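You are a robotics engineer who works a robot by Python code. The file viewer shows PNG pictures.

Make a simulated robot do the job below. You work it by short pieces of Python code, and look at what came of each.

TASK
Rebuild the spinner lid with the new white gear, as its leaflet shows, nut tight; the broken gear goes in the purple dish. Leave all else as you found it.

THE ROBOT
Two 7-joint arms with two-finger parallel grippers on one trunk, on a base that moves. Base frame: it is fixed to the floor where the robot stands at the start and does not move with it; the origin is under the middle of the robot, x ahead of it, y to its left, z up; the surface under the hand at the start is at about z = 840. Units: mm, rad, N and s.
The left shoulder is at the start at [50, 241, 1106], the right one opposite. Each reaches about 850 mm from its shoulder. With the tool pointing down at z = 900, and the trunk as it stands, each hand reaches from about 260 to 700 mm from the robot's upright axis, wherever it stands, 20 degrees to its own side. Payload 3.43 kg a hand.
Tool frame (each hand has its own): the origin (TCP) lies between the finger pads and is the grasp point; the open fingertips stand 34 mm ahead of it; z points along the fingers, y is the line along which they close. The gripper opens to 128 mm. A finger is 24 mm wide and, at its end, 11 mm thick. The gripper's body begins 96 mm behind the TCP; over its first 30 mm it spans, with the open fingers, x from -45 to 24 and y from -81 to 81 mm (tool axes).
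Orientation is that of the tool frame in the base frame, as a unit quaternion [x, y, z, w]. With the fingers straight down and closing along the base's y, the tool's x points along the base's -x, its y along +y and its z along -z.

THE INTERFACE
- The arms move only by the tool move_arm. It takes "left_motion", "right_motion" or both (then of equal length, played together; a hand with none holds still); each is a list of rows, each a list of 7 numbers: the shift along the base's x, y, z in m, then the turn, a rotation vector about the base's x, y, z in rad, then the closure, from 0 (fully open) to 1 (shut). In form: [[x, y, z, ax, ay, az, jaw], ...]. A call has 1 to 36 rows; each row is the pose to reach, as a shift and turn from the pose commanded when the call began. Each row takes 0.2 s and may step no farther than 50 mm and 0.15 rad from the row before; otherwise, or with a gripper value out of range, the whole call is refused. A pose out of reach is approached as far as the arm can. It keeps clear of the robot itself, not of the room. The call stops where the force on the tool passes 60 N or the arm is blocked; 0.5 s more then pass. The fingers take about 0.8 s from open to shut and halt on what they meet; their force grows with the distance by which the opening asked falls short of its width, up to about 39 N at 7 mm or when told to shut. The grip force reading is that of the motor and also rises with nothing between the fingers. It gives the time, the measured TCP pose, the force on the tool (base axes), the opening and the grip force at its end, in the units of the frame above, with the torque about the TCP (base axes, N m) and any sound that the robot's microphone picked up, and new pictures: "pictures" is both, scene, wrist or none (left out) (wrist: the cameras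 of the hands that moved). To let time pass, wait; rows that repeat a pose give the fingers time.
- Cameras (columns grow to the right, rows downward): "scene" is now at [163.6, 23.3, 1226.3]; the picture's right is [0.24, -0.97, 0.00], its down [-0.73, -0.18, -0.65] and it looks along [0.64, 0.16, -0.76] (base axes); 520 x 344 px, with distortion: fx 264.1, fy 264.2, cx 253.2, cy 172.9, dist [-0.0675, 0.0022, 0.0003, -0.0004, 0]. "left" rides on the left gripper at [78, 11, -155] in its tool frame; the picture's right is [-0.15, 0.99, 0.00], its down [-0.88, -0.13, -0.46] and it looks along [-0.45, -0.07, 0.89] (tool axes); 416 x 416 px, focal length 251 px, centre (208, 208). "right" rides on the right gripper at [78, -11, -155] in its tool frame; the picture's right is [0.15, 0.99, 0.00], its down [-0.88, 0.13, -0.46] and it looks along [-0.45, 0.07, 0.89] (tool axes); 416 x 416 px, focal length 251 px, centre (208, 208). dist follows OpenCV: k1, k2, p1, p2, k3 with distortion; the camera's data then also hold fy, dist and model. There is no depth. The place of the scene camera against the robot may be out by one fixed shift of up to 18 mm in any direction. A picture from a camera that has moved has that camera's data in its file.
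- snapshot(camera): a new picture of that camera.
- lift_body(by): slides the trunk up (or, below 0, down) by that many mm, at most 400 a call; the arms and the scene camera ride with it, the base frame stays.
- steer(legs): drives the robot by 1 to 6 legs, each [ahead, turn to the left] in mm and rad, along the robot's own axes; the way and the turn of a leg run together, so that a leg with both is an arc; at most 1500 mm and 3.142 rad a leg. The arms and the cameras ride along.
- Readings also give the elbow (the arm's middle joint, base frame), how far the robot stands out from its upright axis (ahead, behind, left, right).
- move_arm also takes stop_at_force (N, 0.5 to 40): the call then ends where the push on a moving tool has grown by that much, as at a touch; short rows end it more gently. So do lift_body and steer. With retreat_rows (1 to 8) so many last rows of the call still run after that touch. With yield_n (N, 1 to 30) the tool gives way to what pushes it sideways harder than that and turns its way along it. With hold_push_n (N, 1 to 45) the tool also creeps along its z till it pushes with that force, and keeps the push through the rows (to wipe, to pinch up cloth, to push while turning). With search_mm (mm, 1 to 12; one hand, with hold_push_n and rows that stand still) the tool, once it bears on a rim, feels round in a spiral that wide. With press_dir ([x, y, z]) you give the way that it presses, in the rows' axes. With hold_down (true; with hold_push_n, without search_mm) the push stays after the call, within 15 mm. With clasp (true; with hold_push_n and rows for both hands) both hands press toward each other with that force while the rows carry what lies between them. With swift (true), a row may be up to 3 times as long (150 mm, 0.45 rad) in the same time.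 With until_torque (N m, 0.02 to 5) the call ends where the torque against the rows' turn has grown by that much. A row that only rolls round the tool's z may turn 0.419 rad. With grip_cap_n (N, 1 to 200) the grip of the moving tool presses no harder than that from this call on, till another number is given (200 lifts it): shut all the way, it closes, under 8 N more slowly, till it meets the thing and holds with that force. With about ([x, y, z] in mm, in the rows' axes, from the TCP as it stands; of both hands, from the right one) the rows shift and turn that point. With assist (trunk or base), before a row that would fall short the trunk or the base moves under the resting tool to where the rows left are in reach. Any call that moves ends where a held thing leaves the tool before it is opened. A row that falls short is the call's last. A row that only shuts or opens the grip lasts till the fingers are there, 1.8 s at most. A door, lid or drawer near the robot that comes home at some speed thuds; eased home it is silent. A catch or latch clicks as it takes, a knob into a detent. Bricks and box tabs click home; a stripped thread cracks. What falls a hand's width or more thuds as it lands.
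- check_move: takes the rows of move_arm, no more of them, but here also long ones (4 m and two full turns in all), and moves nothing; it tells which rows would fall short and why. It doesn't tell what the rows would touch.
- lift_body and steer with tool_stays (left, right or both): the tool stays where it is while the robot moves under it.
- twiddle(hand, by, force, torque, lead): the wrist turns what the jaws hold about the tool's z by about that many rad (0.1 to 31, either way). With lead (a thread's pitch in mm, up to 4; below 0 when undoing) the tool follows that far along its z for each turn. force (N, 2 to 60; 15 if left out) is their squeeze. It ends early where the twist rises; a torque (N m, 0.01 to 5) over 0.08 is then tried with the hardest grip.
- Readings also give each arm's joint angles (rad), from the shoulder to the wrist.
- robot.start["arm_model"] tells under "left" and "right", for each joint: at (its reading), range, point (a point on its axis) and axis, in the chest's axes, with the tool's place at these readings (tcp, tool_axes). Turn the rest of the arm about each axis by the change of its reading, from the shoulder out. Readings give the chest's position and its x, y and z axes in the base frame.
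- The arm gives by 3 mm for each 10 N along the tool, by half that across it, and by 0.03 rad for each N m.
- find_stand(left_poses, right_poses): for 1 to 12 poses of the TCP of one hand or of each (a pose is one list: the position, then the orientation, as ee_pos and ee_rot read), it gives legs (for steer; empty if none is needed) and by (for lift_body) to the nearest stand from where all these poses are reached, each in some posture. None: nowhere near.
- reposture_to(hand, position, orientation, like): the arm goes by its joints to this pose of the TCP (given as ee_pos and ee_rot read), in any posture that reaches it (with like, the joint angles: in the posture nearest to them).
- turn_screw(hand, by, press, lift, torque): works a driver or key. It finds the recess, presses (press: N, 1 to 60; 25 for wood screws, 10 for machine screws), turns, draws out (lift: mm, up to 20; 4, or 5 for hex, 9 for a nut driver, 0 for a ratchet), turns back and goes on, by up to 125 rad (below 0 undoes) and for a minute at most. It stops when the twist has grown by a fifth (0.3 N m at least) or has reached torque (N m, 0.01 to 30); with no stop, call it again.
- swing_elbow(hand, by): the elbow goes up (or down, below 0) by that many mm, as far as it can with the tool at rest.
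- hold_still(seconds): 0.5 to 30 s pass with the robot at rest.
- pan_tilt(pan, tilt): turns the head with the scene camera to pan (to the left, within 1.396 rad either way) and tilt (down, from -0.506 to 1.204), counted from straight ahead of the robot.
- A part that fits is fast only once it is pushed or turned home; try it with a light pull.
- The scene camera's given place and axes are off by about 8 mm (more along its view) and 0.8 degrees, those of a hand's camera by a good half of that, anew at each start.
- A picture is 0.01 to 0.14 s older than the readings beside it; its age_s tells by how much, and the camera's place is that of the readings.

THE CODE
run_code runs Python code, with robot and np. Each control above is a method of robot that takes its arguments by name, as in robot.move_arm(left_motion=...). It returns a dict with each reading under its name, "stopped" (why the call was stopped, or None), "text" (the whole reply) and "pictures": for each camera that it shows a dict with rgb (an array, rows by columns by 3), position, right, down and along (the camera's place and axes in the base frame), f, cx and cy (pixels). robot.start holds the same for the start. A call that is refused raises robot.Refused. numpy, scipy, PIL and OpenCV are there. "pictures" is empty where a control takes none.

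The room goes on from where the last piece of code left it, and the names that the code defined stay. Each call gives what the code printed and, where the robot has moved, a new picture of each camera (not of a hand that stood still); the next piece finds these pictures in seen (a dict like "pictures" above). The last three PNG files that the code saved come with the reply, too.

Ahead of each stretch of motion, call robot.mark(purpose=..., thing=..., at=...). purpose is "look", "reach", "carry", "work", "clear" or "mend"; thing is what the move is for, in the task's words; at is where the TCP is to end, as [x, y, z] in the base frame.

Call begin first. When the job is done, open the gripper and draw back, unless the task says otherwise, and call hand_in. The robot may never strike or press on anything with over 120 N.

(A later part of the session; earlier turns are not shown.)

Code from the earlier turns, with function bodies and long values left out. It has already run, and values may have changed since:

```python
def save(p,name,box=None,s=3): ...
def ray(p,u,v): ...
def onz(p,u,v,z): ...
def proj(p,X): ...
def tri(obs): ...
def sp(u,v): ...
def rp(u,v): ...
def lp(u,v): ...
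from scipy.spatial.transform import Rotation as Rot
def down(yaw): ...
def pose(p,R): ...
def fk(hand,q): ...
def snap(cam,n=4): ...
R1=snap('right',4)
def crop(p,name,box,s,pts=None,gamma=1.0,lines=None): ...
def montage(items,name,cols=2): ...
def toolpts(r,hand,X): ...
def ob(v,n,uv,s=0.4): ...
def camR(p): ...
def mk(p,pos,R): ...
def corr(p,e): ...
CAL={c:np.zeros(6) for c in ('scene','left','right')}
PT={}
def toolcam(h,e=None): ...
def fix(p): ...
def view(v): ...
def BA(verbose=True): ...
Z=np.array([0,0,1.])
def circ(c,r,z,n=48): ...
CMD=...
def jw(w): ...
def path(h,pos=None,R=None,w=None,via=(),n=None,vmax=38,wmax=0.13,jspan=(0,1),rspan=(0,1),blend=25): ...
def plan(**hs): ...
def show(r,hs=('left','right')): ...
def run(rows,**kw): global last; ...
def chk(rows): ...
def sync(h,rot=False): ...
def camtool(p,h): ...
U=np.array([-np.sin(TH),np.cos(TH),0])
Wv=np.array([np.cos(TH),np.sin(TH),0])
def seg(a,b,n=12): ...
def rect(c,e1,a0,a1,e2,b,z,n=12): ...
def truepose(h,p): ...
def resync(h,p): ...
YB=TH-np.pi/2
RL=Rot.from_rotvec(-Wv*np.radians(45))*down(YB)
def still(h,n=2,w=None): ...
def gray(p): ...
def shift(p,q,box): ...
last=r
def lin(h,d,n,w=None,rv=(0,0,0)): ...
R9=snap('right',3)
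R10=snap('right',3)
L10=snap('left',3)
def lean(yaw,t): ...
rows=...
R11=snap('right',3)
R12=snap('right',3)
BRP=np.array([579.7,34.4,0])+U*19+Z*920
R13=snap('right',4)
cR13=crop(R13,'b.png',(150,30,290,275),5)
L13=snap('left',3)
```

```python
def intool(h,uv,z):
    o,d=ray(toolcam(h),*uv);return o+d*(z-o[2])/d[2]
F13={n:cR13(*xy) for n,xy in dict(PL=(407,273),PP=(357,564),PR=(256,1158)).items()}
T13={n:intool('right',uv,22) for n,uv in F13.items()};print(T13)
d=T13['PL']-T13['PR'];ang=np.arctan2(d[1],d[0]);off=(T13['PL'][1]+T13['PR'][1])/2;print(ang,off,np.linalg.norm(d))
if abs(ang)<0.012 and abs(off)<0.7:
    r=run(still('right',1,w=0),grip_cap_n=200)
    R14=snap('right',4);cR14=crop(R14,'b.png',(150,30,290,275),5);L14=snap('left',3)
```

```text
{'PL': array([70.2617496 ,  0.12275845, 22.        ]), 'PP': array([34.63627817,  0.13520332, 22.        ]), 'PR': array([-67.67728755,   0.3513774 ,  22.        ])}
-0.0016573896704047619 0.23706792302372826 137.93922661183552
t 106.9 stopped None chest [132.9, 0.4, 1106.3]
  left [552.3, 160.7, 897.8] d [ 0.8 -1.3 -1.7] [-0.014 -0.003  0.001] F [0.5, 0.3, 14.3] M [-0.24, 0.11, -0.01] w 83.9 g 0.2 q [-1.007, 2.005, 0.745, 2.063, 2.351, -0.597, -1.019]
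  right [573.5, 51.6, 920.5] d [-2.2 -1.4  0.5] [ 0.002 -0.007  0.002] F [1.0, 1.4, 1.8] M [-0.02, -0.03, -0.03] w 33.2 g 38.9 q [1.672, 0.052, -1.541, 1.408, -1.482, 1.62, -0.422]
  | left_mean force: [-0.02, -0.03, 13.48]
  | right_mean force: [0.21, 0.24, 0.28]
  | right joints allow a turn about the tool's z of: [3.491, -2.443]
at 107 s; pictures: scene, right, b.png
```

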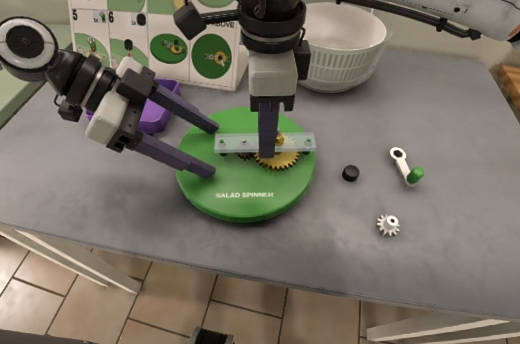

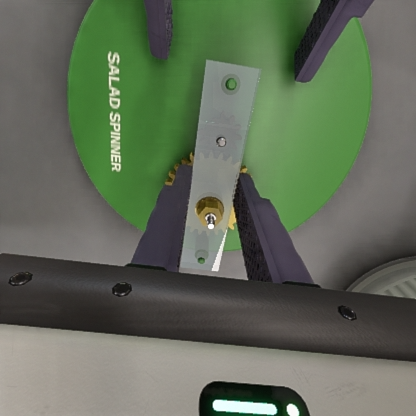

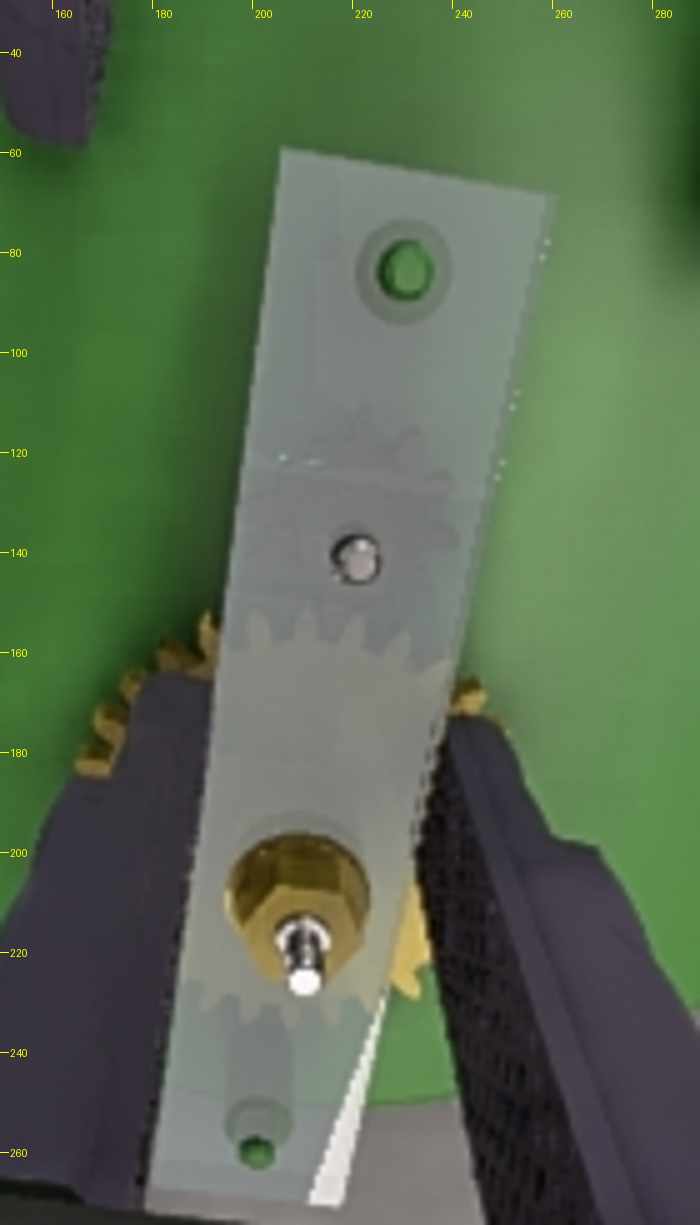

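```python
BR0=[CMD['right'][0].copy(),CMD['right'][1]]
robot.mark(purpose="carry",thing="clear bridge",at=[575.7,53,964])
r=run(lin('right',[0,0,44],9),stop_at_force=10)
R15=snap('right',4);cR15=crop(R15,'b.png',(150,30,290,275),5);print(camtool(R15,'right')[0])
L15=snap('left',3);cL15=crop(L15,'a.png',(165,175,275,300),8);S6=snap('scene',3);crop(S6,'c.png',(200,100,330,180),9)
```

```text
t 109.1 stopped None chest [132.9, 0.4, 1106.3]
  left [552.4, 160.6, 897.8] d [ 0.9 -1.4 -1.7] [-0.013 -0.003  0.002] F [-0.1, 0.2, 13.2] M [-0.23, 0.18, 0.04] w 83.9 g 0.0 q [-1.007, 2.005, 0.745, 2.063, 2.351, -0.597, -1.019]
  right [575.1, 51.6, 962.6] d [-0.6 -1.4 -1.4] [ 0.001 -0.006  0.003] F [0.6, 0.4, 0.1] M [0.0, 0.0, -0.02] w 33.2 g 39.1 q [1.74, 0.04, -1.487, 1.37, -1.424, 1.689, -0.435]
  | right joints allow a turn about the tool's z of: [3.491, -2.443]
[574.86396805  52.60134597 964.24070054]
at 109 s; pictures: scene, right, b.png, a.png, c.png
```

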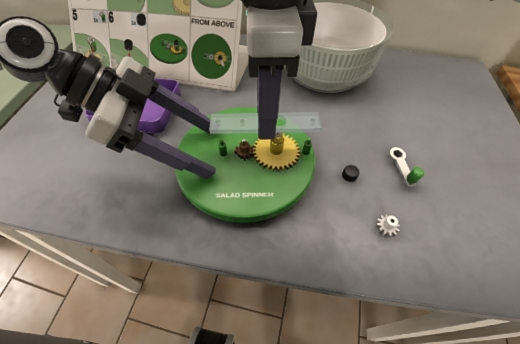

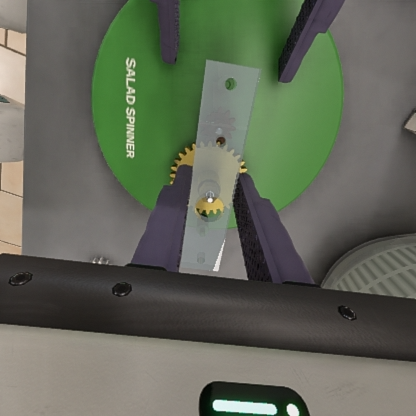

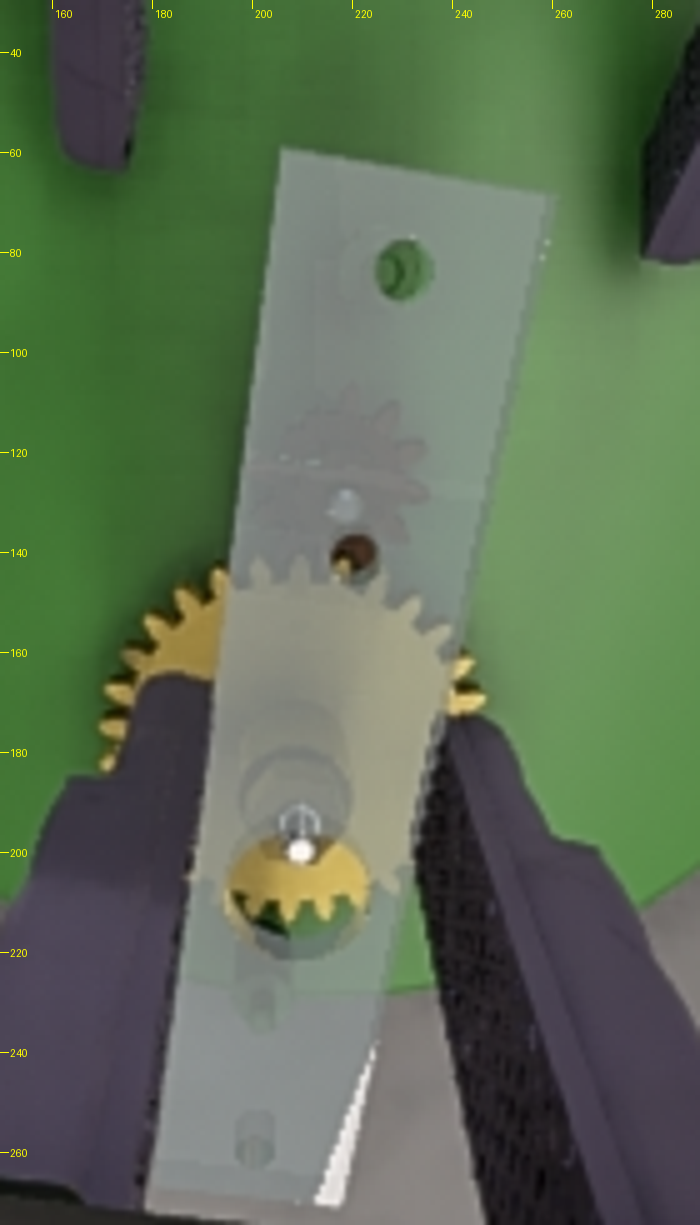

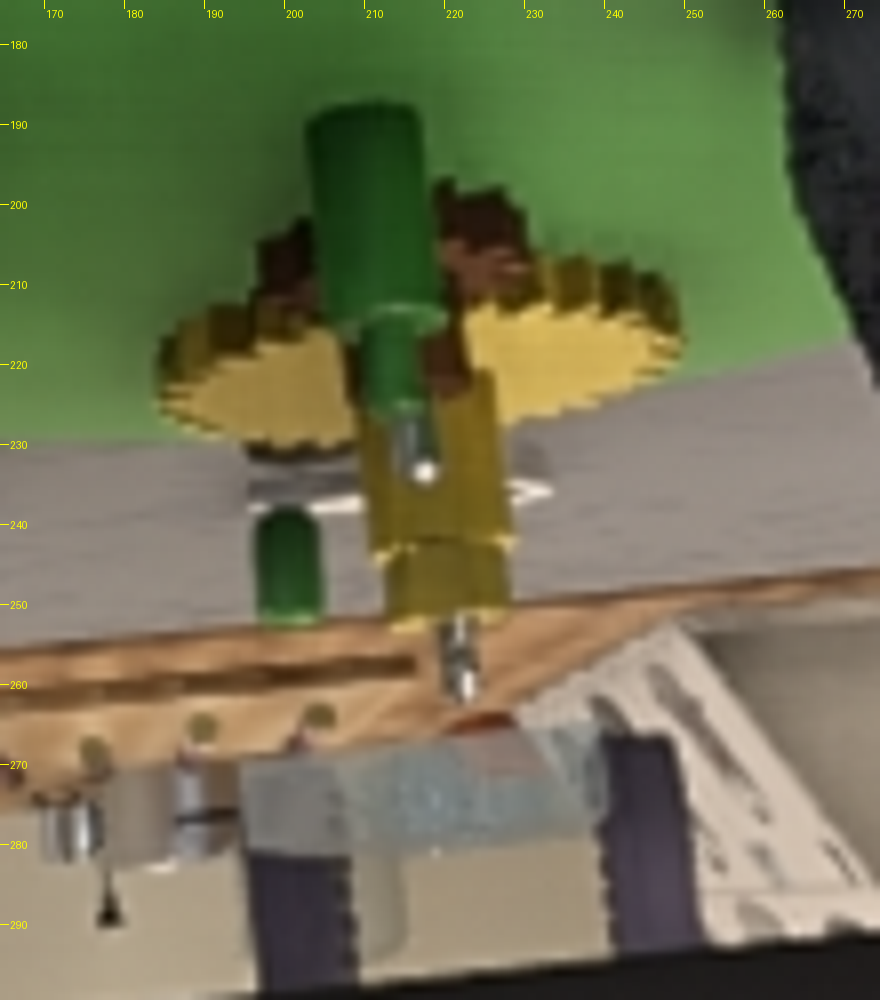

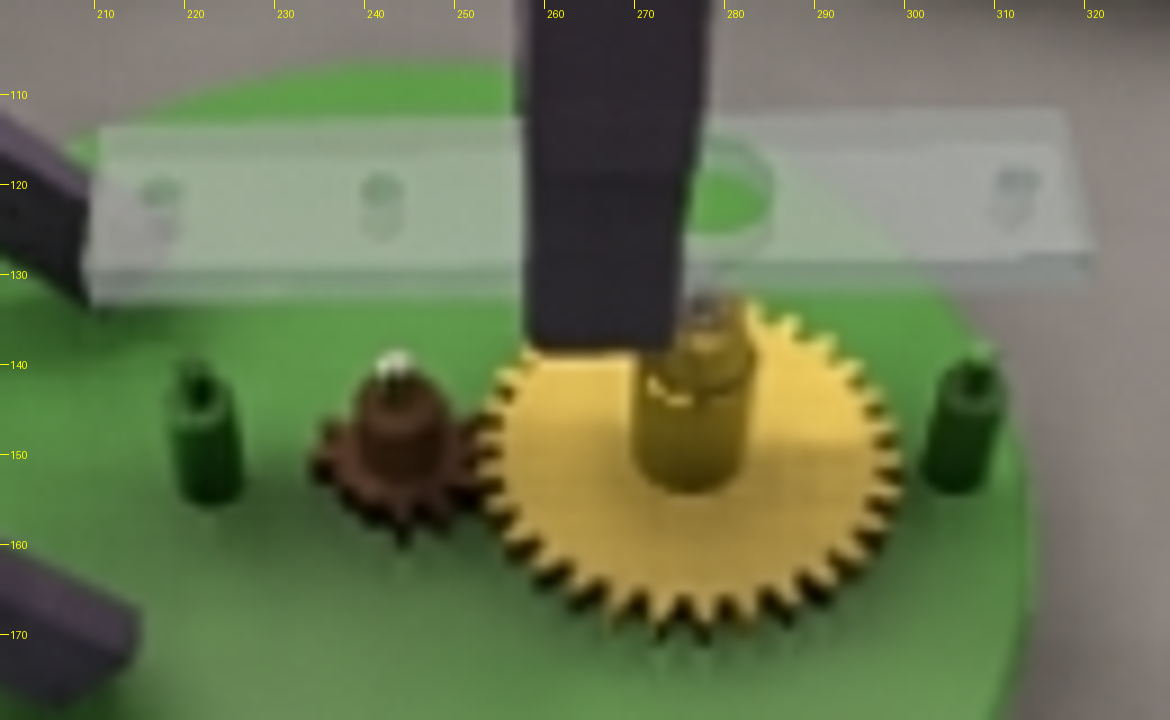

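```python
BR1=[CMD['right'][0].copy(),CMD['right'][1]]
CMD['left'][0]=np.array([552,161.5,895.5])
def rowto(h,pos,R): return [*((np.array(pos,float)-CMD[h][0])/1000),*(R*CMD[h][1].inv()).as_rotvec(),CMD[h][2]]
WAIT=np.array([560,-370,985.])
PPn=np.array([568.5,86.0,0])
Lr=[rowto('left',p,R) for p,R in [(CMD['left'][0]+Z*50,RL),(PPn+Z*959,down(YB)),(PPn+Z*911,down(YB)),(PPn+Z*959,down(YB)),([665,340,950],down(YB)),([665,340,890],down(YB)),([665,340,970],down(YB)),([520,80,990],down(YB)),([489,-151,950],down(YB)),([489,-151,885],down(YB))]]
Rr=[rowto('right',WAIT,CMD['right'][1])]*len(Lr)
chk({'left':Lr,'right':Rr})
print('dish',[tri([(view('L0'),*a),(view('L1'),*b)])[0].round() for a,b in [((203,228),(190,160)),((287,214),(287,142)),((291,274),(291,213)),((215,283),(204,227))]])
```

```text
left hand would fall short: row 2, 3, 4, 5, 8, 9, 10 (row 2: joint 1, 2 at its end (1 is at the shoulder); short by 12.0 mm and 0.122 rad; the last pose is in reach with the trunk moved by 50.0 mm; with assist the robot looks for a place from which the rows are in reach)
dish [array([610., 261., 849.]), array([604., 417., 847.]), array([710., 413., 885.]), array([724., 268., 873.])]
at 109 s; pictures: scene
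```

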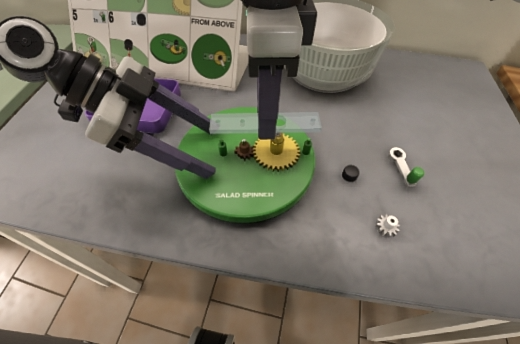

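```python
RG=Rot.from_rotvec(-Wv*np.radians(21))*down(YB)
def tcp_for(tip,R): return np.array(tip,float)-R.apply([0,0,34])
Lg=tcp_for(PPn+Z*879,RG);print(Lg)
BRSET=np.array([520,-300,876.])
Lr=[rowto('left',p,R) for p,R in [(CMD['left'][0]+Z*20,RL),(Lg+Z*12,RG),(Lg,RG),(Lg+Z*45,RG),([660,345,950],RG),([660,345,890],RG)]]
Rr=[rowto('right',BRSET,CMD['right'][1])]*len(Lr)
chk({'left':Lr,'right':Rr})
rows=plan(left=dict(pos=Lg+Z*12,R=RG,w=36,via=[CMD['left'][0]+Z*26],rspan=(0.2,1),jspan=(0.4,0.9),blend=12),right=dict(pos=BRSET,via=[[520,-300,970]],blend=45,vmax=36))
chk(rows);print(len(rows['left']))
```

```text
[565.91902903  97.90801746 910.7417345 ]
every row is in reach
every row is in reach
17
at 109 s; pictures: scene
```

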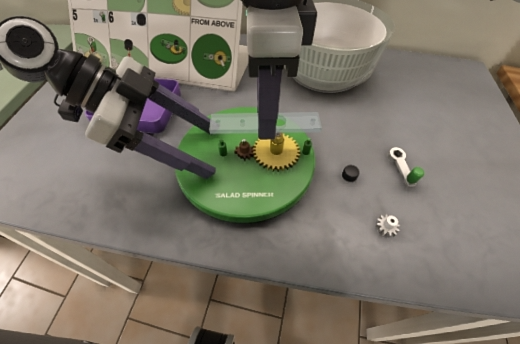

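```python
robot.mark(purpose="carry",thing="clear bridge (left hand: reach for the broken gear)",at=[520,-300,875])
rows=plan(left=dict(pos=Lg+Z*12,R=RG,w=36,via=[CMD['left'][0]+Z*26],rspan=(0.2,1),jspan=(0.4,0.9),blend=12),right=dict(pos=BRSET,via=[[520,-300,970]],blend=45,vmax=36))
r=run(rows)
L16=snap('left',4);R16=snap('right',3);S7=snap('scene',3)
print(camtool(L16,'left')[0],camtool(R16,'right')[0])
cL16=crop(L16,'a.png',(150,110,280,260),7);crop(S7,'c.png',(200,100,330,180),9)
```

```text
t 113.5 stopped None chest [133.5, -0.6, 1106.2]
  left [566.1, 97.5, 919.0] d [ 0.2 -0.4 -3.7] [-0.001 -0.005  0.001] F [-0.1, -0.7, 0.1] M [0.0, 0.0, -0.01] w 37.6 g 0.0 q [-0.892, 2.52, 0.841, 1.972, 2.147, -0.782, -0.398]
  right [520.2, -299.2, 876.3] d [0.2 0.8 0.3] [-0.002  0.001  0.003] F [-0.4, 0.3, -0.2] M [0.0, 0.0, 0.04] w 33.2 g 39.2 q [1.529, 1.192, -1.503, 2.086, -1.569, 1.604, -0.888]
  | left joints allow a turn about the tool's z of: [2.618, -3.316]
  | right joints allow a turn about the tool's z of: [3.84, -2.094]
[564.90303566  97.90027219 920.06553854] [ 519.77088424 -300.03955295  875.76163131]
at 114 s; pictures: scene, right, left, a.png, c.png
```

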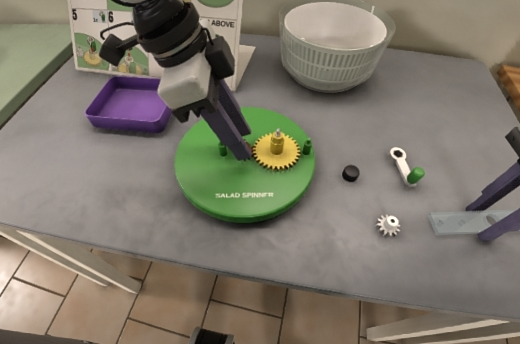

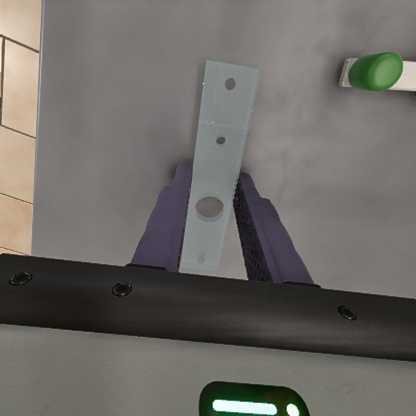

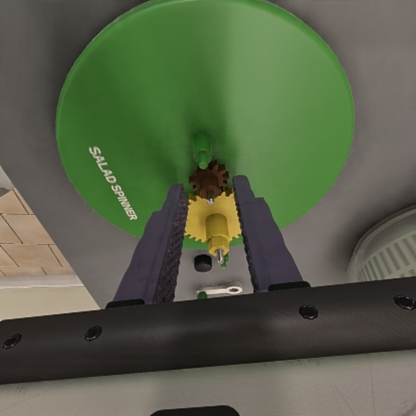

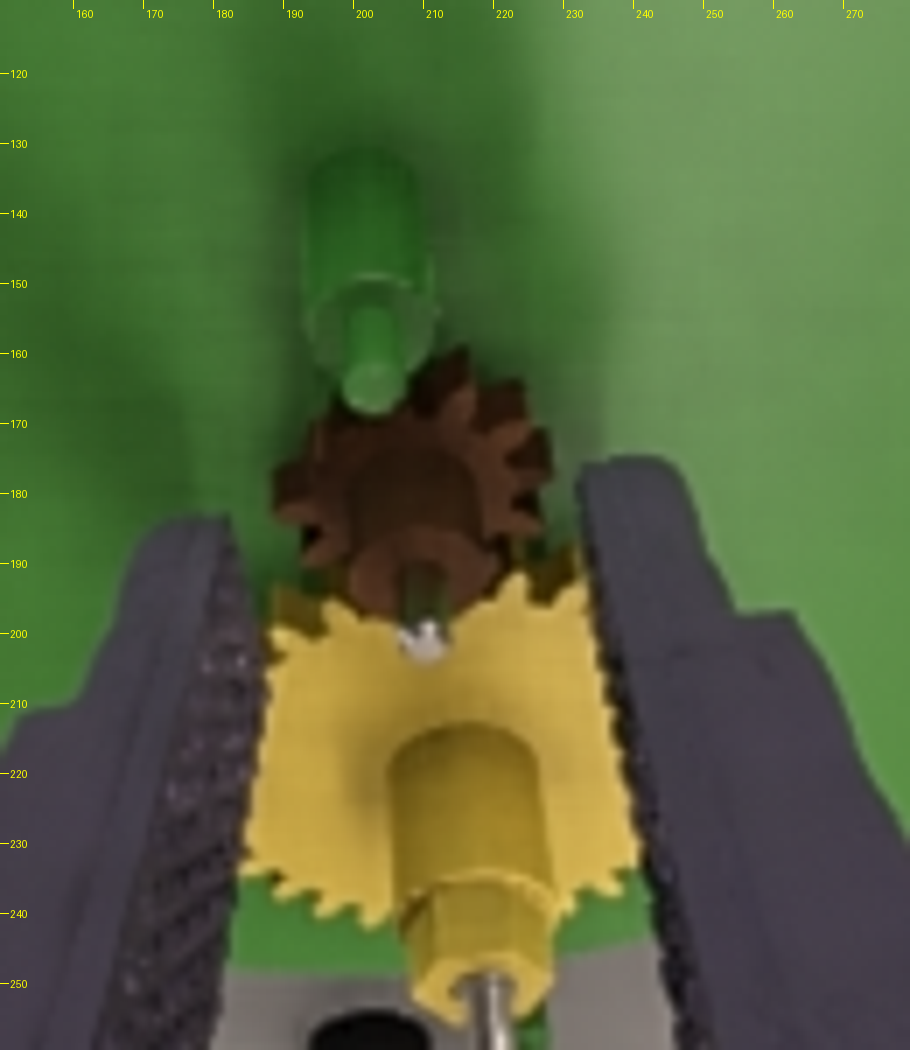

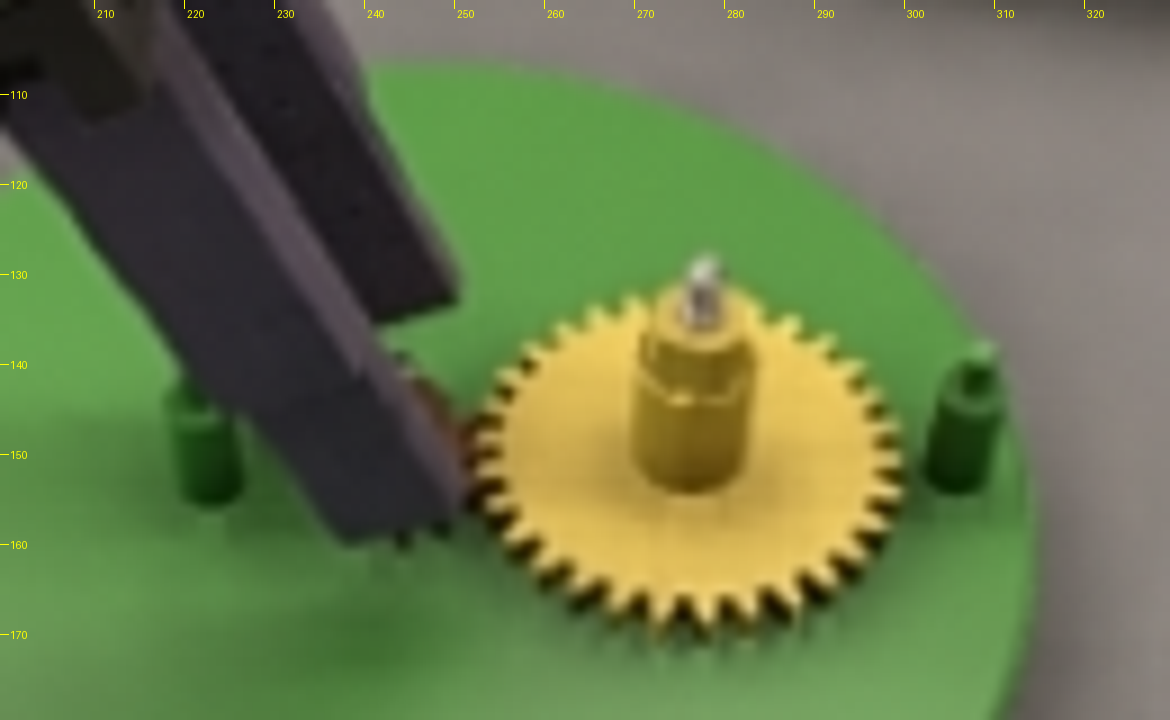

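```python
def cv(p,h): return corr(fix(p),CAL[h])
def rel(p,h,uv,z):
    "feature at height z, relative to the fingertip centre, in base axes"
    a,b=camtool(p,h);return onz(cv(p,h),*uv,z)-(a+b.apply([0,0,34]))
d=rel(L16,'left',cL16(425,644),897.8);print(d,d@U,d@Wv, rel(L16,'left',cL16(424,575),887))
resync('left',L16)
tgt=CMD['left'][0]+d*[1,1,0];tgt[2]=Lg[2];print(tgt)
assert np.linalg.norm(d[:2])<3
robot.mark(purpose="reach",thing="broken gear (right hand: let go of the clear bridge)",at=tgt.round(1).tolist())
r=run(plan(left=dict(pos=tgt,R=RG,w=28,vmax=4),right=dict(pos=BRSET-Z*1.0)))
BRSET=[CMD['right'][0].copy(),CMD['right'][1]]
r=run({**still('left',1,w=0),**still('right',1,w=48)})
L17=snap('left',3);R17=snap('right',3)
crop(L17,'a.png',(150,110,280,260),6);montage([(R16,(150,40,290,275),4),(R17,(150,40,290,275),4)],'b.png');
```

```text
[0.2442422  0.02913599 9.45203954] -0.023261518058315476 0.24487151949939132 [ 0.73903234  0.096375   -1.34796046]
[565.74576003  97.72927208 910.7417345 ]
t 114.4 stopped None chest [133.5, -0.6, 1106.2]
  left [565.9, 98.2, 909.7] d [ 0.2  0.5 -1. ] [-0.003  0.001 -0.002] F [1.1, -0.1, -0.6] M [0.03, 0.0, 0.02] w 28.0 g 0.0 q [-0.915, 2.525, 0.834, 1.965, 2.14, -0.768, -0.403]
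  right [518.9, -300.0, 873.9] d [-1.1  0.  -1.1] [-0.002  0.001  0.003] F [0.2, 0.0, -0.7] M [0.01, 0.01, -0.01] w 33.2 g 38.9 q [1.525, 1.192, -1.504, 2.086, -1.571, 1.602, -0.888]
  | left joints allow a turn about the tool's z of: [2.618, -3.316]
  | right joints allow a turn about the tool's z of: [3.84, -2.094]
t 115.2 stopped None chest [133.5, -0.6, 1106.2]
  left [566.4, 96.8, 911.2] d [ 0.7 -0.9  0.5] [-0.003  0.001 -0.002] F [0.2, -0.5, 1.4] M [-0.02, 0.0, -0.01] w 14.7 g 38.7 q [-0.913, 2.524, 0.834, 1.965, 2.142, -0.768, -0.403]
  right [519.1, -300.2, 875.0] d [-0.9 -0.2  0. ] [-0.002  0.001  0.003] F [1.2, -1.0, -0.1] M [-0.02, -0.01, 0.01] w 48.3 g 0.1 q [1.525, 1.196, -1.503, 2.089, -1.571, 1.602, -0.888]
  | left_mean force: [-0.32, -0.17, 0.43]
  | right_mean force: [0.0, -0.18, -0.44]
  | left joints allow a turn about the tool's z of: [2.618, -3.316]
  | right joints allow a turn about the tool's z of: [3.84, -2.094]
at 115 s; pictures: scene, right, left, a.png, b.png
```

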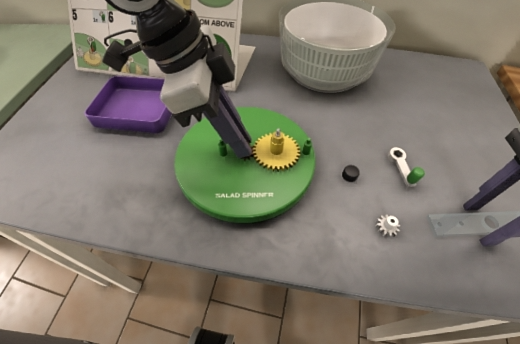

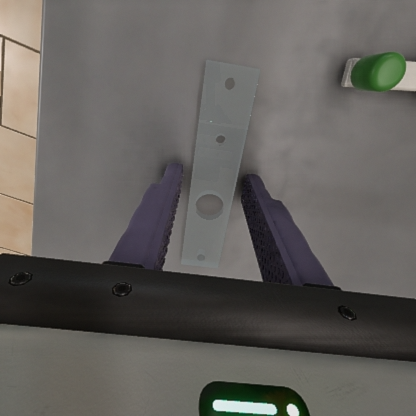

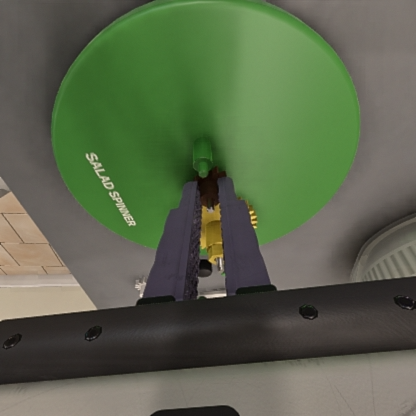

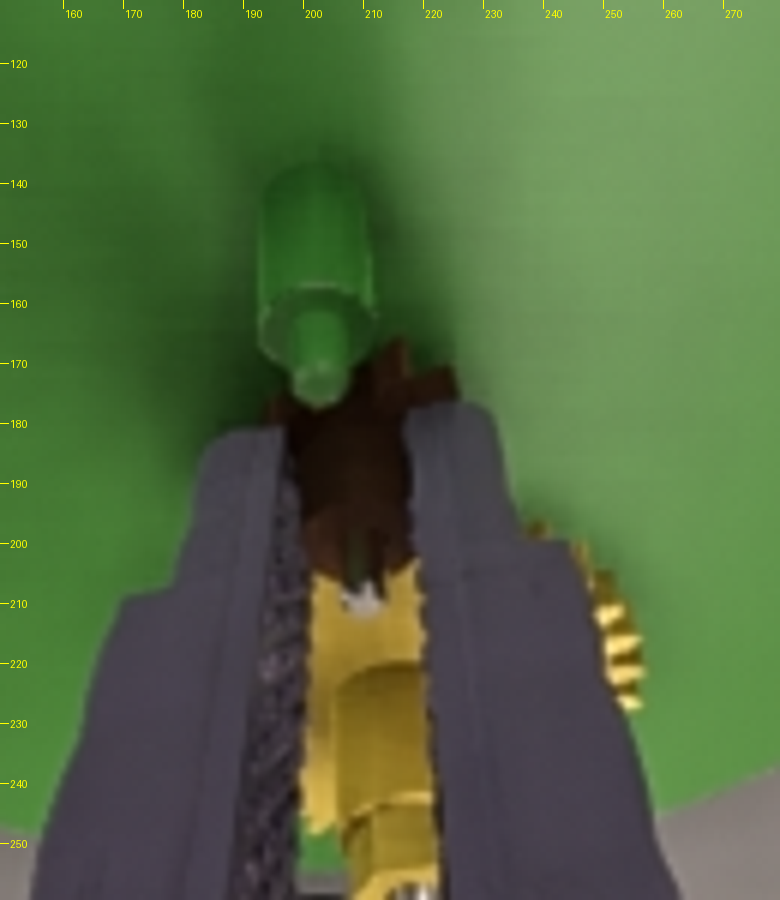

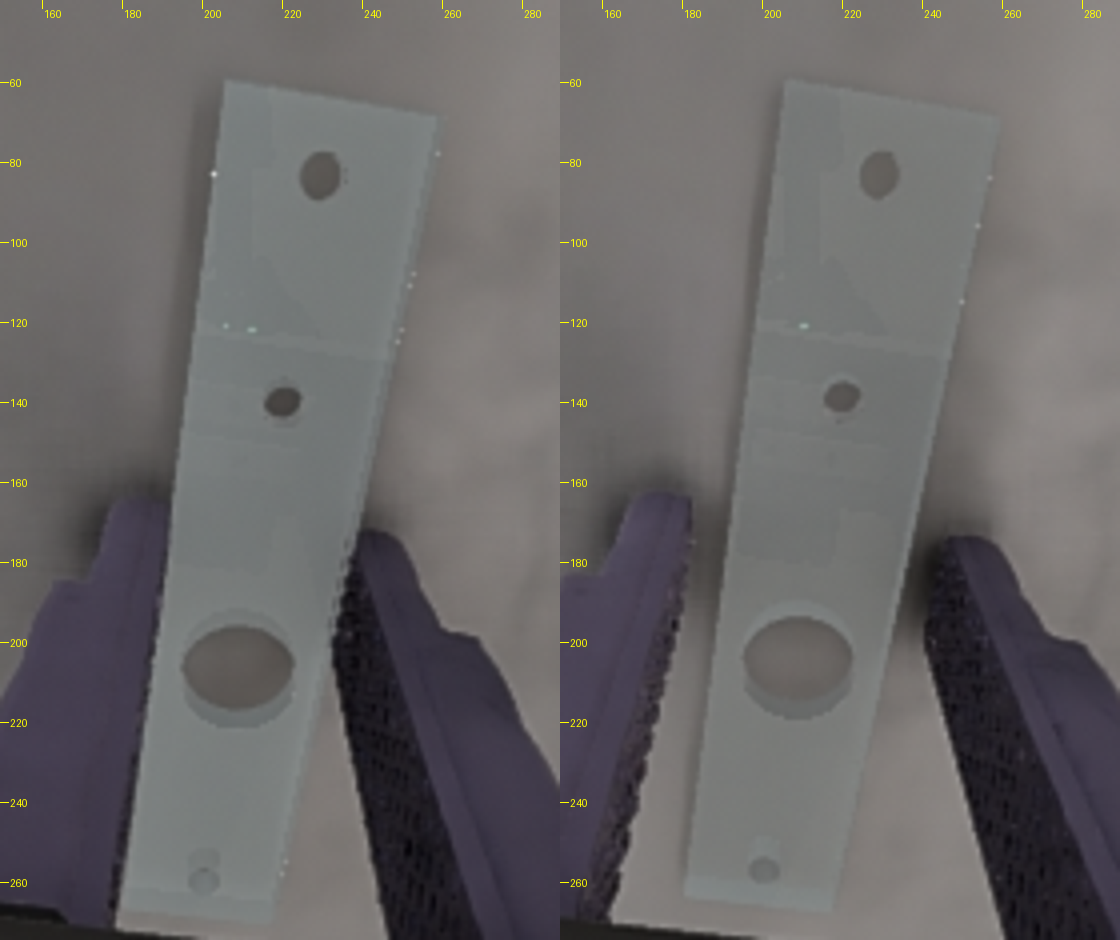

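```python
from scipy.ndimage import map_coordinates
def phase(cam,img,c,z,nt,rs,a0=0,a1=2*np.pi,mask=None):
    "angle of a tooth (mod 2pi/nt) in the camera's frame of reference"
    a=np.linspace(a0,a1,1440,endpoint=False);tot=0
    for r_ in rs:
        uv=proj(cam,np.c_[c[0]+r_*np.cos(a),c[1]+r_*np.sin(a),np.full_like(a,z)])
        v=map_coordinates(img,[uv[:,1],uv[:,0]],order=1);tot+=np.mean((v-v.mean())*np.exp(1j*nt*a))
    return np.angle(tot)/nt,abs(tot)/len(rs)
def yel(p): a=np.asarray(p['rgb'],float);return a[...,0]+a[...,1]*0.3-a[...,2]*1.3
ax=intool('right',cR14(302,937),22-11.3);pp=intool('right',cR14(357,560),22);print(ax,pp)
ph=phase(toolcam('right'),yel(R14),ax,22+25,30,[37,38,39],-2*np.pi/30*2,2*np.pi/30*2);print('yellow tooth, tool frame',ph,'line',np.arctan2(*(pp-ax)[1::-1]))
print('white',phase(view('R1'),gray(R1),PT['W'],847.8,12,[14,15,16]))
robot.mark(purpose="carry",thing="broken gear",at=[648,340,890])
r=run({**lin('left',[0,0,44],9),**lin('right',[0,0,44],9)},stop_at_force=8)
L18=snap('left',3);crop(L18,'a.png',(150,110,280,260),6);S8=snap('scene',3);crop(S8,'c.png',(200,100,330,180),9)
```

```text
[-17.21161042   0.46658971  10.7       ] [35.16309744  0.04343954 22.        ]
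yellow tooth, tool frame (np.float64(0.08652544000902855), np.float64(1.366713865275505)) line -0.00807910867945082
white (np.float64(0.10727704346769895), np.float64(35.8498650758664))
t 117.5 stopped None chest [133.5, -0.6, 1106.2]
  left [565.8, 98.5, 953.4] d [ 0.1  0.8 -1.3] [-0.002  0.003 -0.001] F [-0.9, -0.1, 0.1] M [-0.02, -0.02, 0.04] w 14.7 g 39.2 q [-0.846, 2.501, 0.892, 1.943, 2.218, -0.878, -0.426]
  right [518.7, -300.6, 920.4] d [-1.3 -0.6  1.4] [-0.002  0.001  0.003] F [0.1, 0.1, 0.0] M [-0.02, -0.01, 0.02] w 48.3 g 0.1 q [1.6, 1.185, -1.436, 2.075, -1.482, 1.707, -0.885]
  | left joints allow a turn about the tool's z of: [2.618, -3.491]
  | right joints allow a turn about the tool's z of: [3.84, -2.094]
at 118 s; pictures: scene, right, left, a.png, c.png
```

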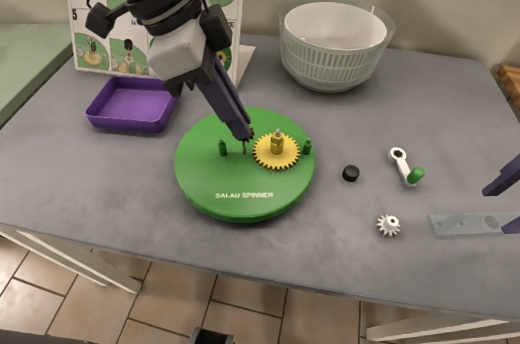

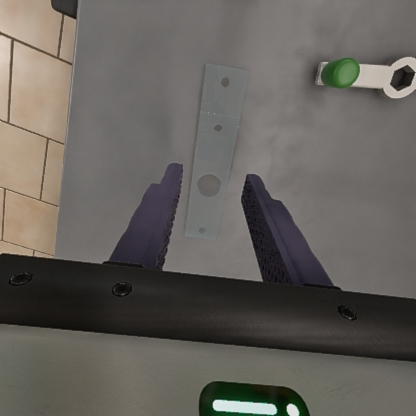

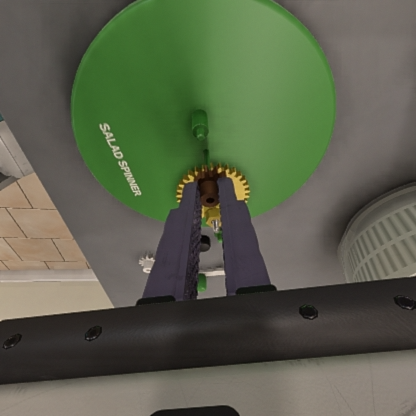

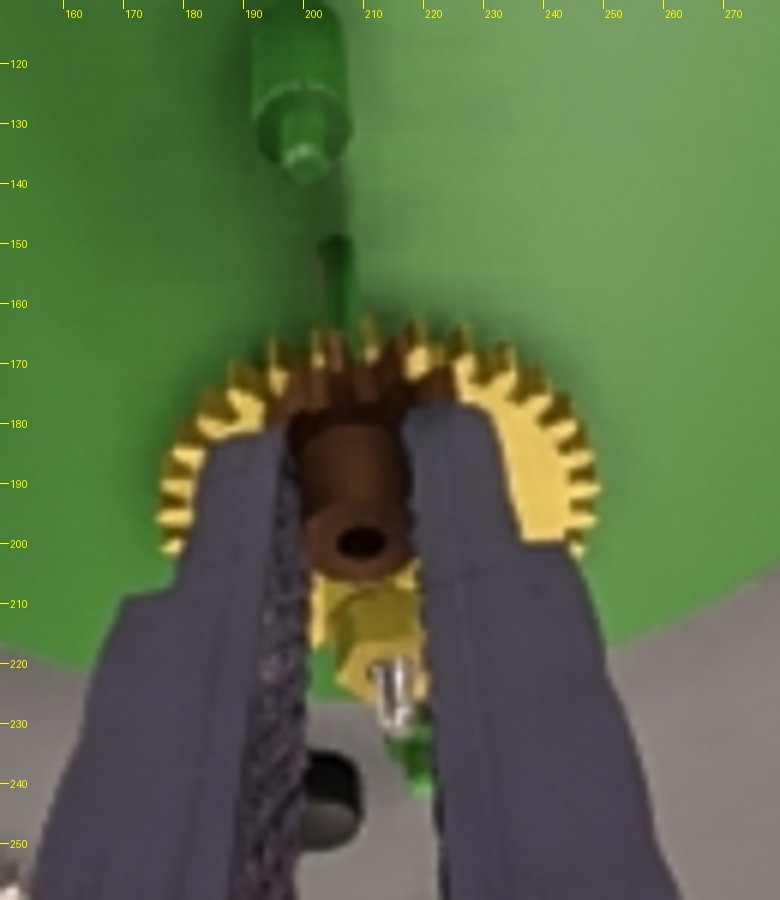

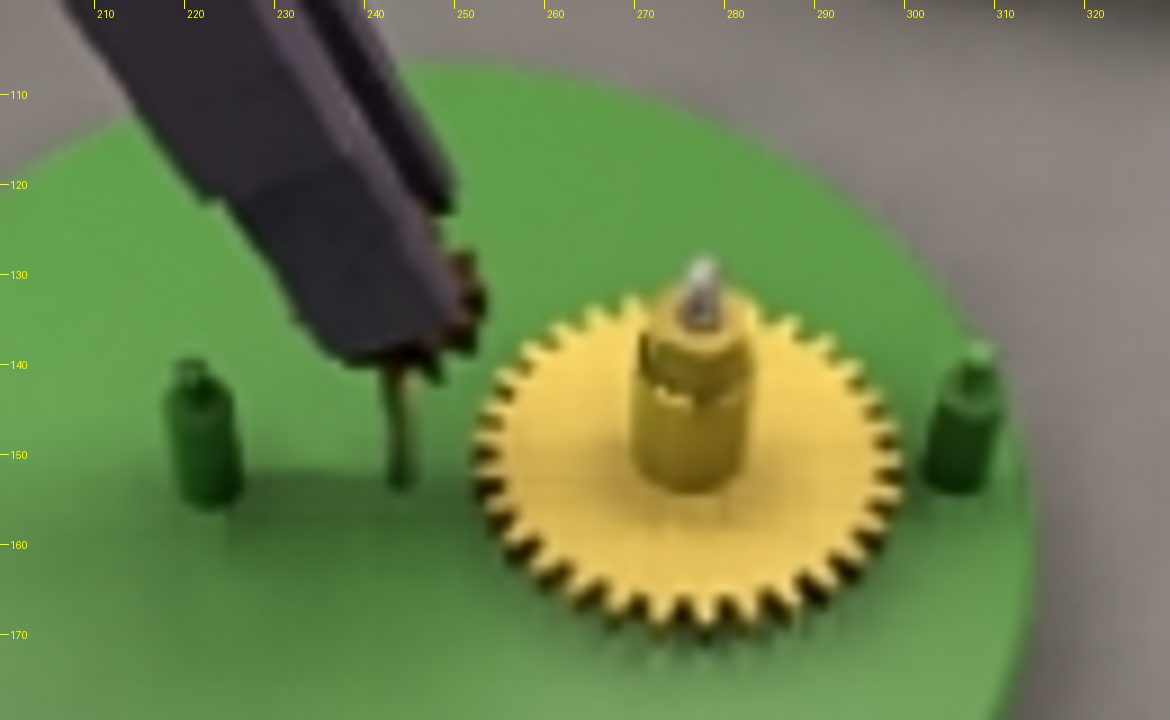

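```python
YW=YB-0.081
robot.mark(purpose="carry",thing="broken gear (right hand: reach for the white gear)",at=[650,350,891])
rows=plan(left=dict(pos=[650,350,899],via=[[580,140,965],[650,350,960]],blend=40,vmax=36),right=dict(pos=[489.3,-151.2,899],R=down(YW),w=30,via=[[489.3,-151.2,925]],blend=20))
chk(rows);r=run(rows)
L19=snap('left',2);R19=snap('right',4);print(camtool(R19,'right')[0])
crop(L19,'a.png',(0,0,416,416),2);cR19=crop(R19,'b.png',(180,140,250,210),12)
```

```text
every row is in reach
t 120.4 stopped None chest [133.4, -0.6, 1106.2]
  left [649.8, 349.3, 898.0] d [-0.2 -0.7 -1. ] [-0.003  0.001 -0.002] F [0.6, -0.7, -0.3] M [0.01, -0.01, 0.0] w 14.7 g 38.7 q [-1.007, 2.166, 0.747, 1.417, 2.299, -1.15, -1.222]
  right [488.2, -149.6, 898.6] d [-1.1  1.6 -0.4] [-0.002  0.001  0.002] F [0.5, -0.6, -0.1] M [0.02, 0.04, -0.01] w 30.1 g 0.0 q [1.611, 0.771, -1.513, 2.173, -1.499, 1.627, -0.3]
  | left joints allow a turn about the tool's z of: [1.745, -4.538]
  | right joints allow a turn about the tool's z of: [3.316, -2.618]
[ 488.32553826 -150.63197066  899.18209416]
at 120 s; pictures: scene, right, left, a.png, b.png
```

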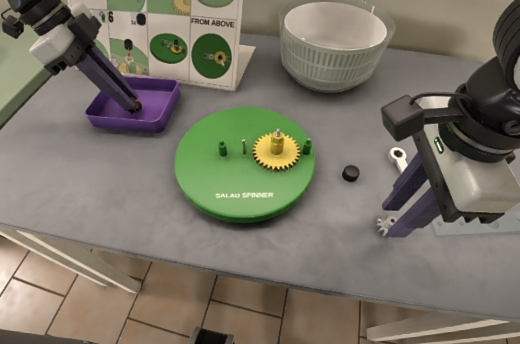

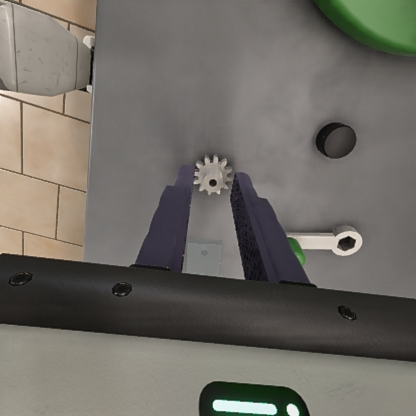

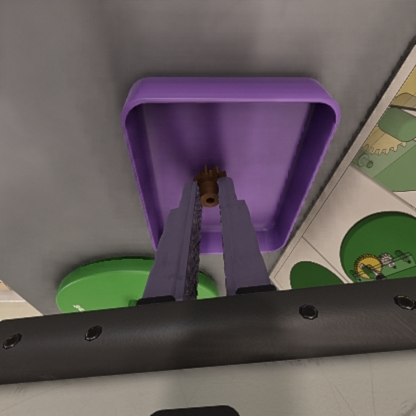

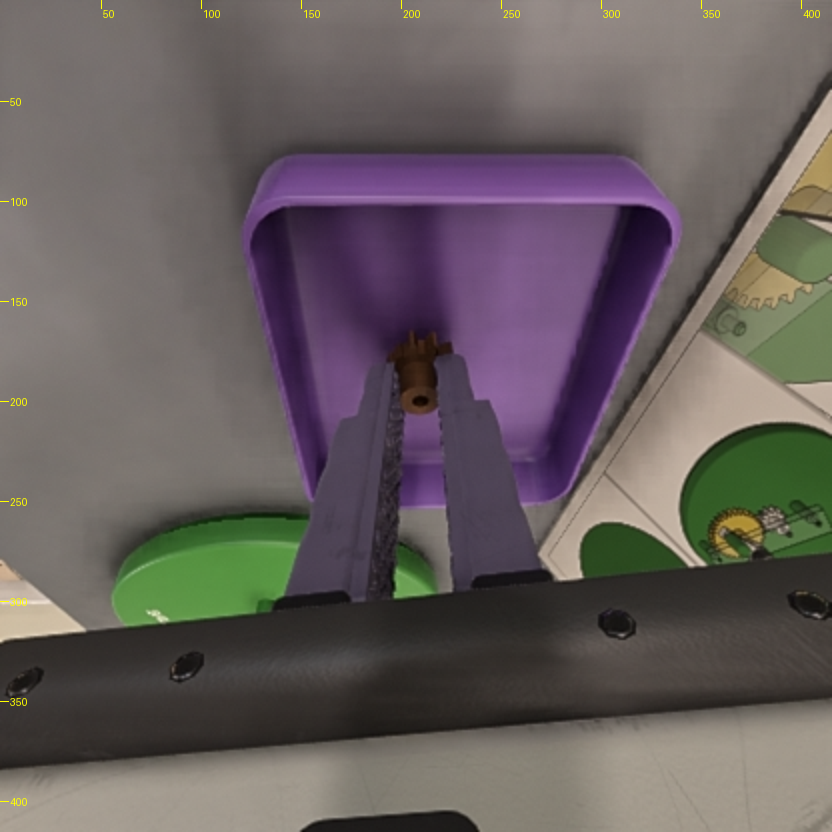

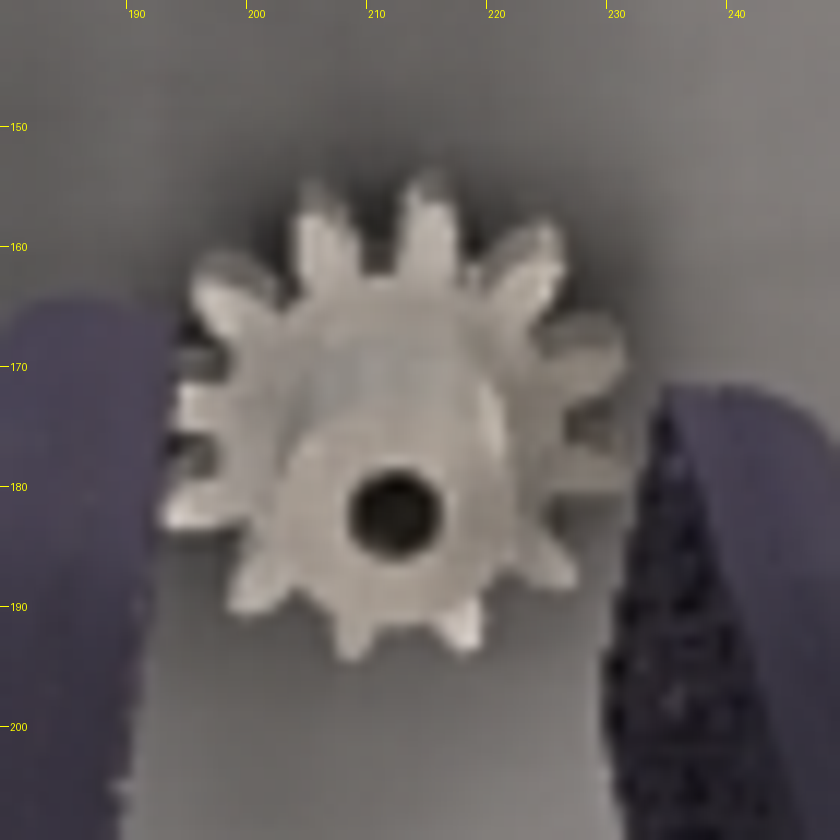

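```python
wt=intool('right',cR19(395,515),899-861.3);print(wt)
pw=phase(toolcam('right'),gray(R19),wt,899-847.8,12,[14,15,16]);print('white in tool',pw)
a,b=camtool(L18,'left');c18=cv(L18,'left');f=lambda x,y:(150+x/6-.5,110+y/6-.5)
ax=onz(c18,*f(390,672),909);pb=onz(c18,*f(337,247),865);print(ax,pb)
la=np.arctan2(*(pb-ax)[1::-1]);py=phase(c18,yel(L18),ax,873,30,[37,38,39],la+0.6,la+0.6+4*0.2094);py2=phase(c18,yel(L18),ax,873,30,[37,38,39],la-0.6-4*0.2094,la-0.6)
print(la,[((q[0]-la+0.1047)%0.20944-0.1047,q[1]) for q in (py,py2)])
resync('right',R19)
tgt=CMD['right'][0]+CMD['right'][1].apply([wt[0],wt[1],0]);tgt[2]=884.2
print(tgt);assert np.linalg.norm(wt[:2])<3
r=run(plan(left=dict(pos=CMD['left'][0]-Z*6),right=dict(pos=tgt,R=down(YW),w=26,vmax=5)))
r=run(lin('left',[0,0,-9],5),stop_at_force=2.5);sync('left')
```

```text
[-0.87532118  0.282006   37.7       ]
white in tool (np.float64(0.03146788347348979), np.float64(21.614068918495686))
[578.67060961  35.07286511 909.        ] [568.26400625  86.39285498 865.        ]
1.7708623276612945 [(np.float64(-0.06402307300126407), np.float64(6.693511398687875)), (np.float64(-0.09120214347536691), np.float64(6.444713620500959))]
[ 488.65955873 -150.94560525  884.2       ]
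t 121.5 stopped None chest [133.5, -0.6, 1106.2]
  left [650.4, 350.5, 892.2] d [ 0.4  0.5 -0.8] [-0.001  0.003 -0.002] F [0.7, 0.0, 0.1] M [0.03, 0.01, 0.02] w 14.7 g 39.4 q [-1.021, 2.168, 0.745, 1.415, 2.299, -1.138, -1.227]
  right [490.0, -151.9, 885.1] d [ 1.3 -1.   0.9] [0.005 0.003 0.002] F [-0.3, -0.4, -0.1] M [0.01, 0.03, -0.03] w 27.2 g 0.0 q [1.58, 0.784, -1.531, 2.175, -1.536, 1.6, -0.312]
  | left joints allow a turn about the tool's z of: [1.745, -4.538]
  | right joints allow a turn about the tool's z of: [3.316, -2.618]
t 123.0 stopped stopped in row 5 (left hand): the force on the tool changed by as much as was asked; the commanded pose now lies on the row's line, as far along as the tool got chest [133.5, -0.6, 1106.2]
  left [650.5, 351.3, 888.6] d [0.5 1.3 4.6] [-0.003  0.001 -0.002] F [-0.4, 0.0, 0.0] M [0.0, 0.02, -0.02] w 14.7 g 38.6 q [-1.028, 2.168, 0.745, 1.417, 2.297, -1.131, -1.229]
  right [489.8, -151.9, 885.3] d [ 1.1 -1.   1.1] [0.005 0.003 0.005] F [0.4, 0.0, 0.0] M [0.03, 0.0, -0.02] w 27.2 g 0.0 q [1.58, 0.782, -1.531, 2.175, -1.536, 1.6, -0.312]
  | left joints allow a turn about the tool's z of: [1.745, -4.538]
  | stopped in row 5 (left hand): the force on the tool changed by as much as was asked; the commanded pose now lies on the row's line, as far along as the tool got
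at 123 s; pictures: scene, right, left
```

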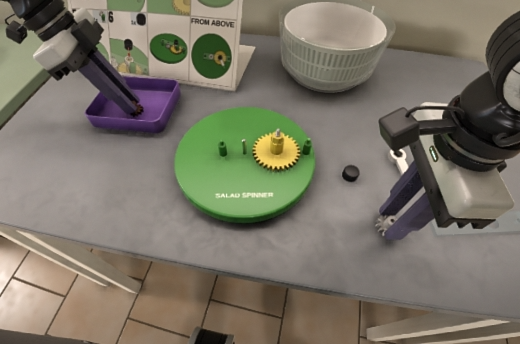

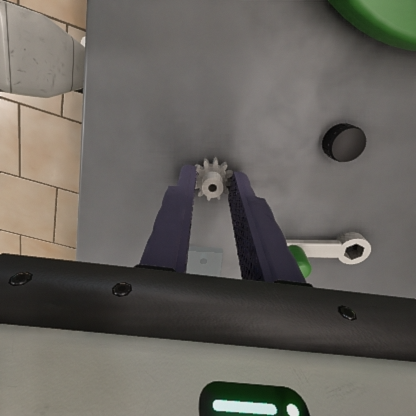

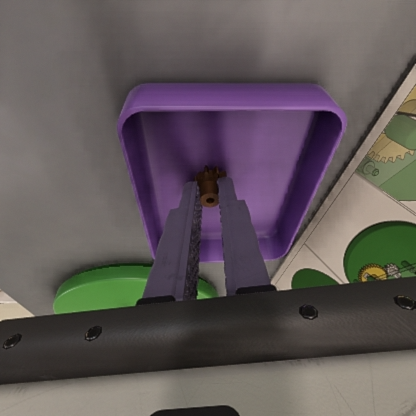

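```python
r=run({**still('left',1,w=36),**still('right',1,w=0)})
R20=snap('right',3);WZ=(camtool(R20,'right')[0][2]+last['right_ee_pos'][2])/2;print('grip z',WZ)
assert 12<last['right_gripper_width']<18
Rz=Rot.from_rotvec([0,0,-0.35]);RL2=Rz*RL
Lhold2=PPn+Rz.apply(U)*72+Z*865-RL2.apply([12,0,34])
robot.mark(purpose="carry",thing="white gear (left hand: back to steady the lid)",at=[568.5,86,910])
p=CMD['left'][0];q=CMD['right'][0]
rows=plan(left=dict(pos=Lhold2+Z*3,R=RL2,w=84,via=[p+Z*62,Lhold2+Z*50],rspan=(0.2,0.85),jspan=(0.3,0.7),blend=30),
          right=dict(pos=PPn+Z*950,R=down(YB),via=[q+Z*95,PPn+Z*982],blend=35,vmax=36))
chk(rows)
P_=q+rows['right'][:,:3]*1000;print(P_.round())
```

```text
t 123.8 stopped None chest [133.5, -0.6, 1106.2]
  left [650.5, 351.4, 888.6] d [0.  0.1 0. ] [-0.003  0.001 -0.002] F [-0.2, 0.3, -0.1] M [0.01, 0.01, 0.01] w 36.1 g 0.1 q [-1.028, 2.168, 0.745, 1.417, 2.297, -1.131, -1.229]
  right [489.9, -151.9, 885.4] d [ 1.2 -1.   1.2] [0.005 0.003 0.005] F [-0.6, 0.6, 0.4] M [0.0, -0.01, -0.01] w 14.4 g 38.8 q [1.58, 0.782, -1.531, 2.175, -1.536, 1.6, -0.312]
  | left_mean force: [0.06, 0.12, 0.13]
  | right_mean force: [-0.15, -0.25, -0.1]
  | left joints allow a turn about the tool's z of: [1.745, -4.538]
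  | right joints allow a turn about the tool's z of: [3.316, -2.618]
grip z 884.6121015798119
every row is in reach
[[ 489. -151.  894.]
 [ 489. -151.  912.]
 [ 489. -151.  935.]
 [ 490. -148.  962.]
 [ 498. -125.  979.]
 [ 508.  -93.  980.]
 [ 519.  -60.  980.]
 [ 530.  -27.  981.]
 [ 541.    5.  981.]
 [ 551.   34.  981.]
 [ 560.   61.  981.]
 [ 567.   82.  976.]
 [ 568.   86.  960.]
 [ 568.   86.  950.]]
at 124 s; pictures: scene, right, left
```

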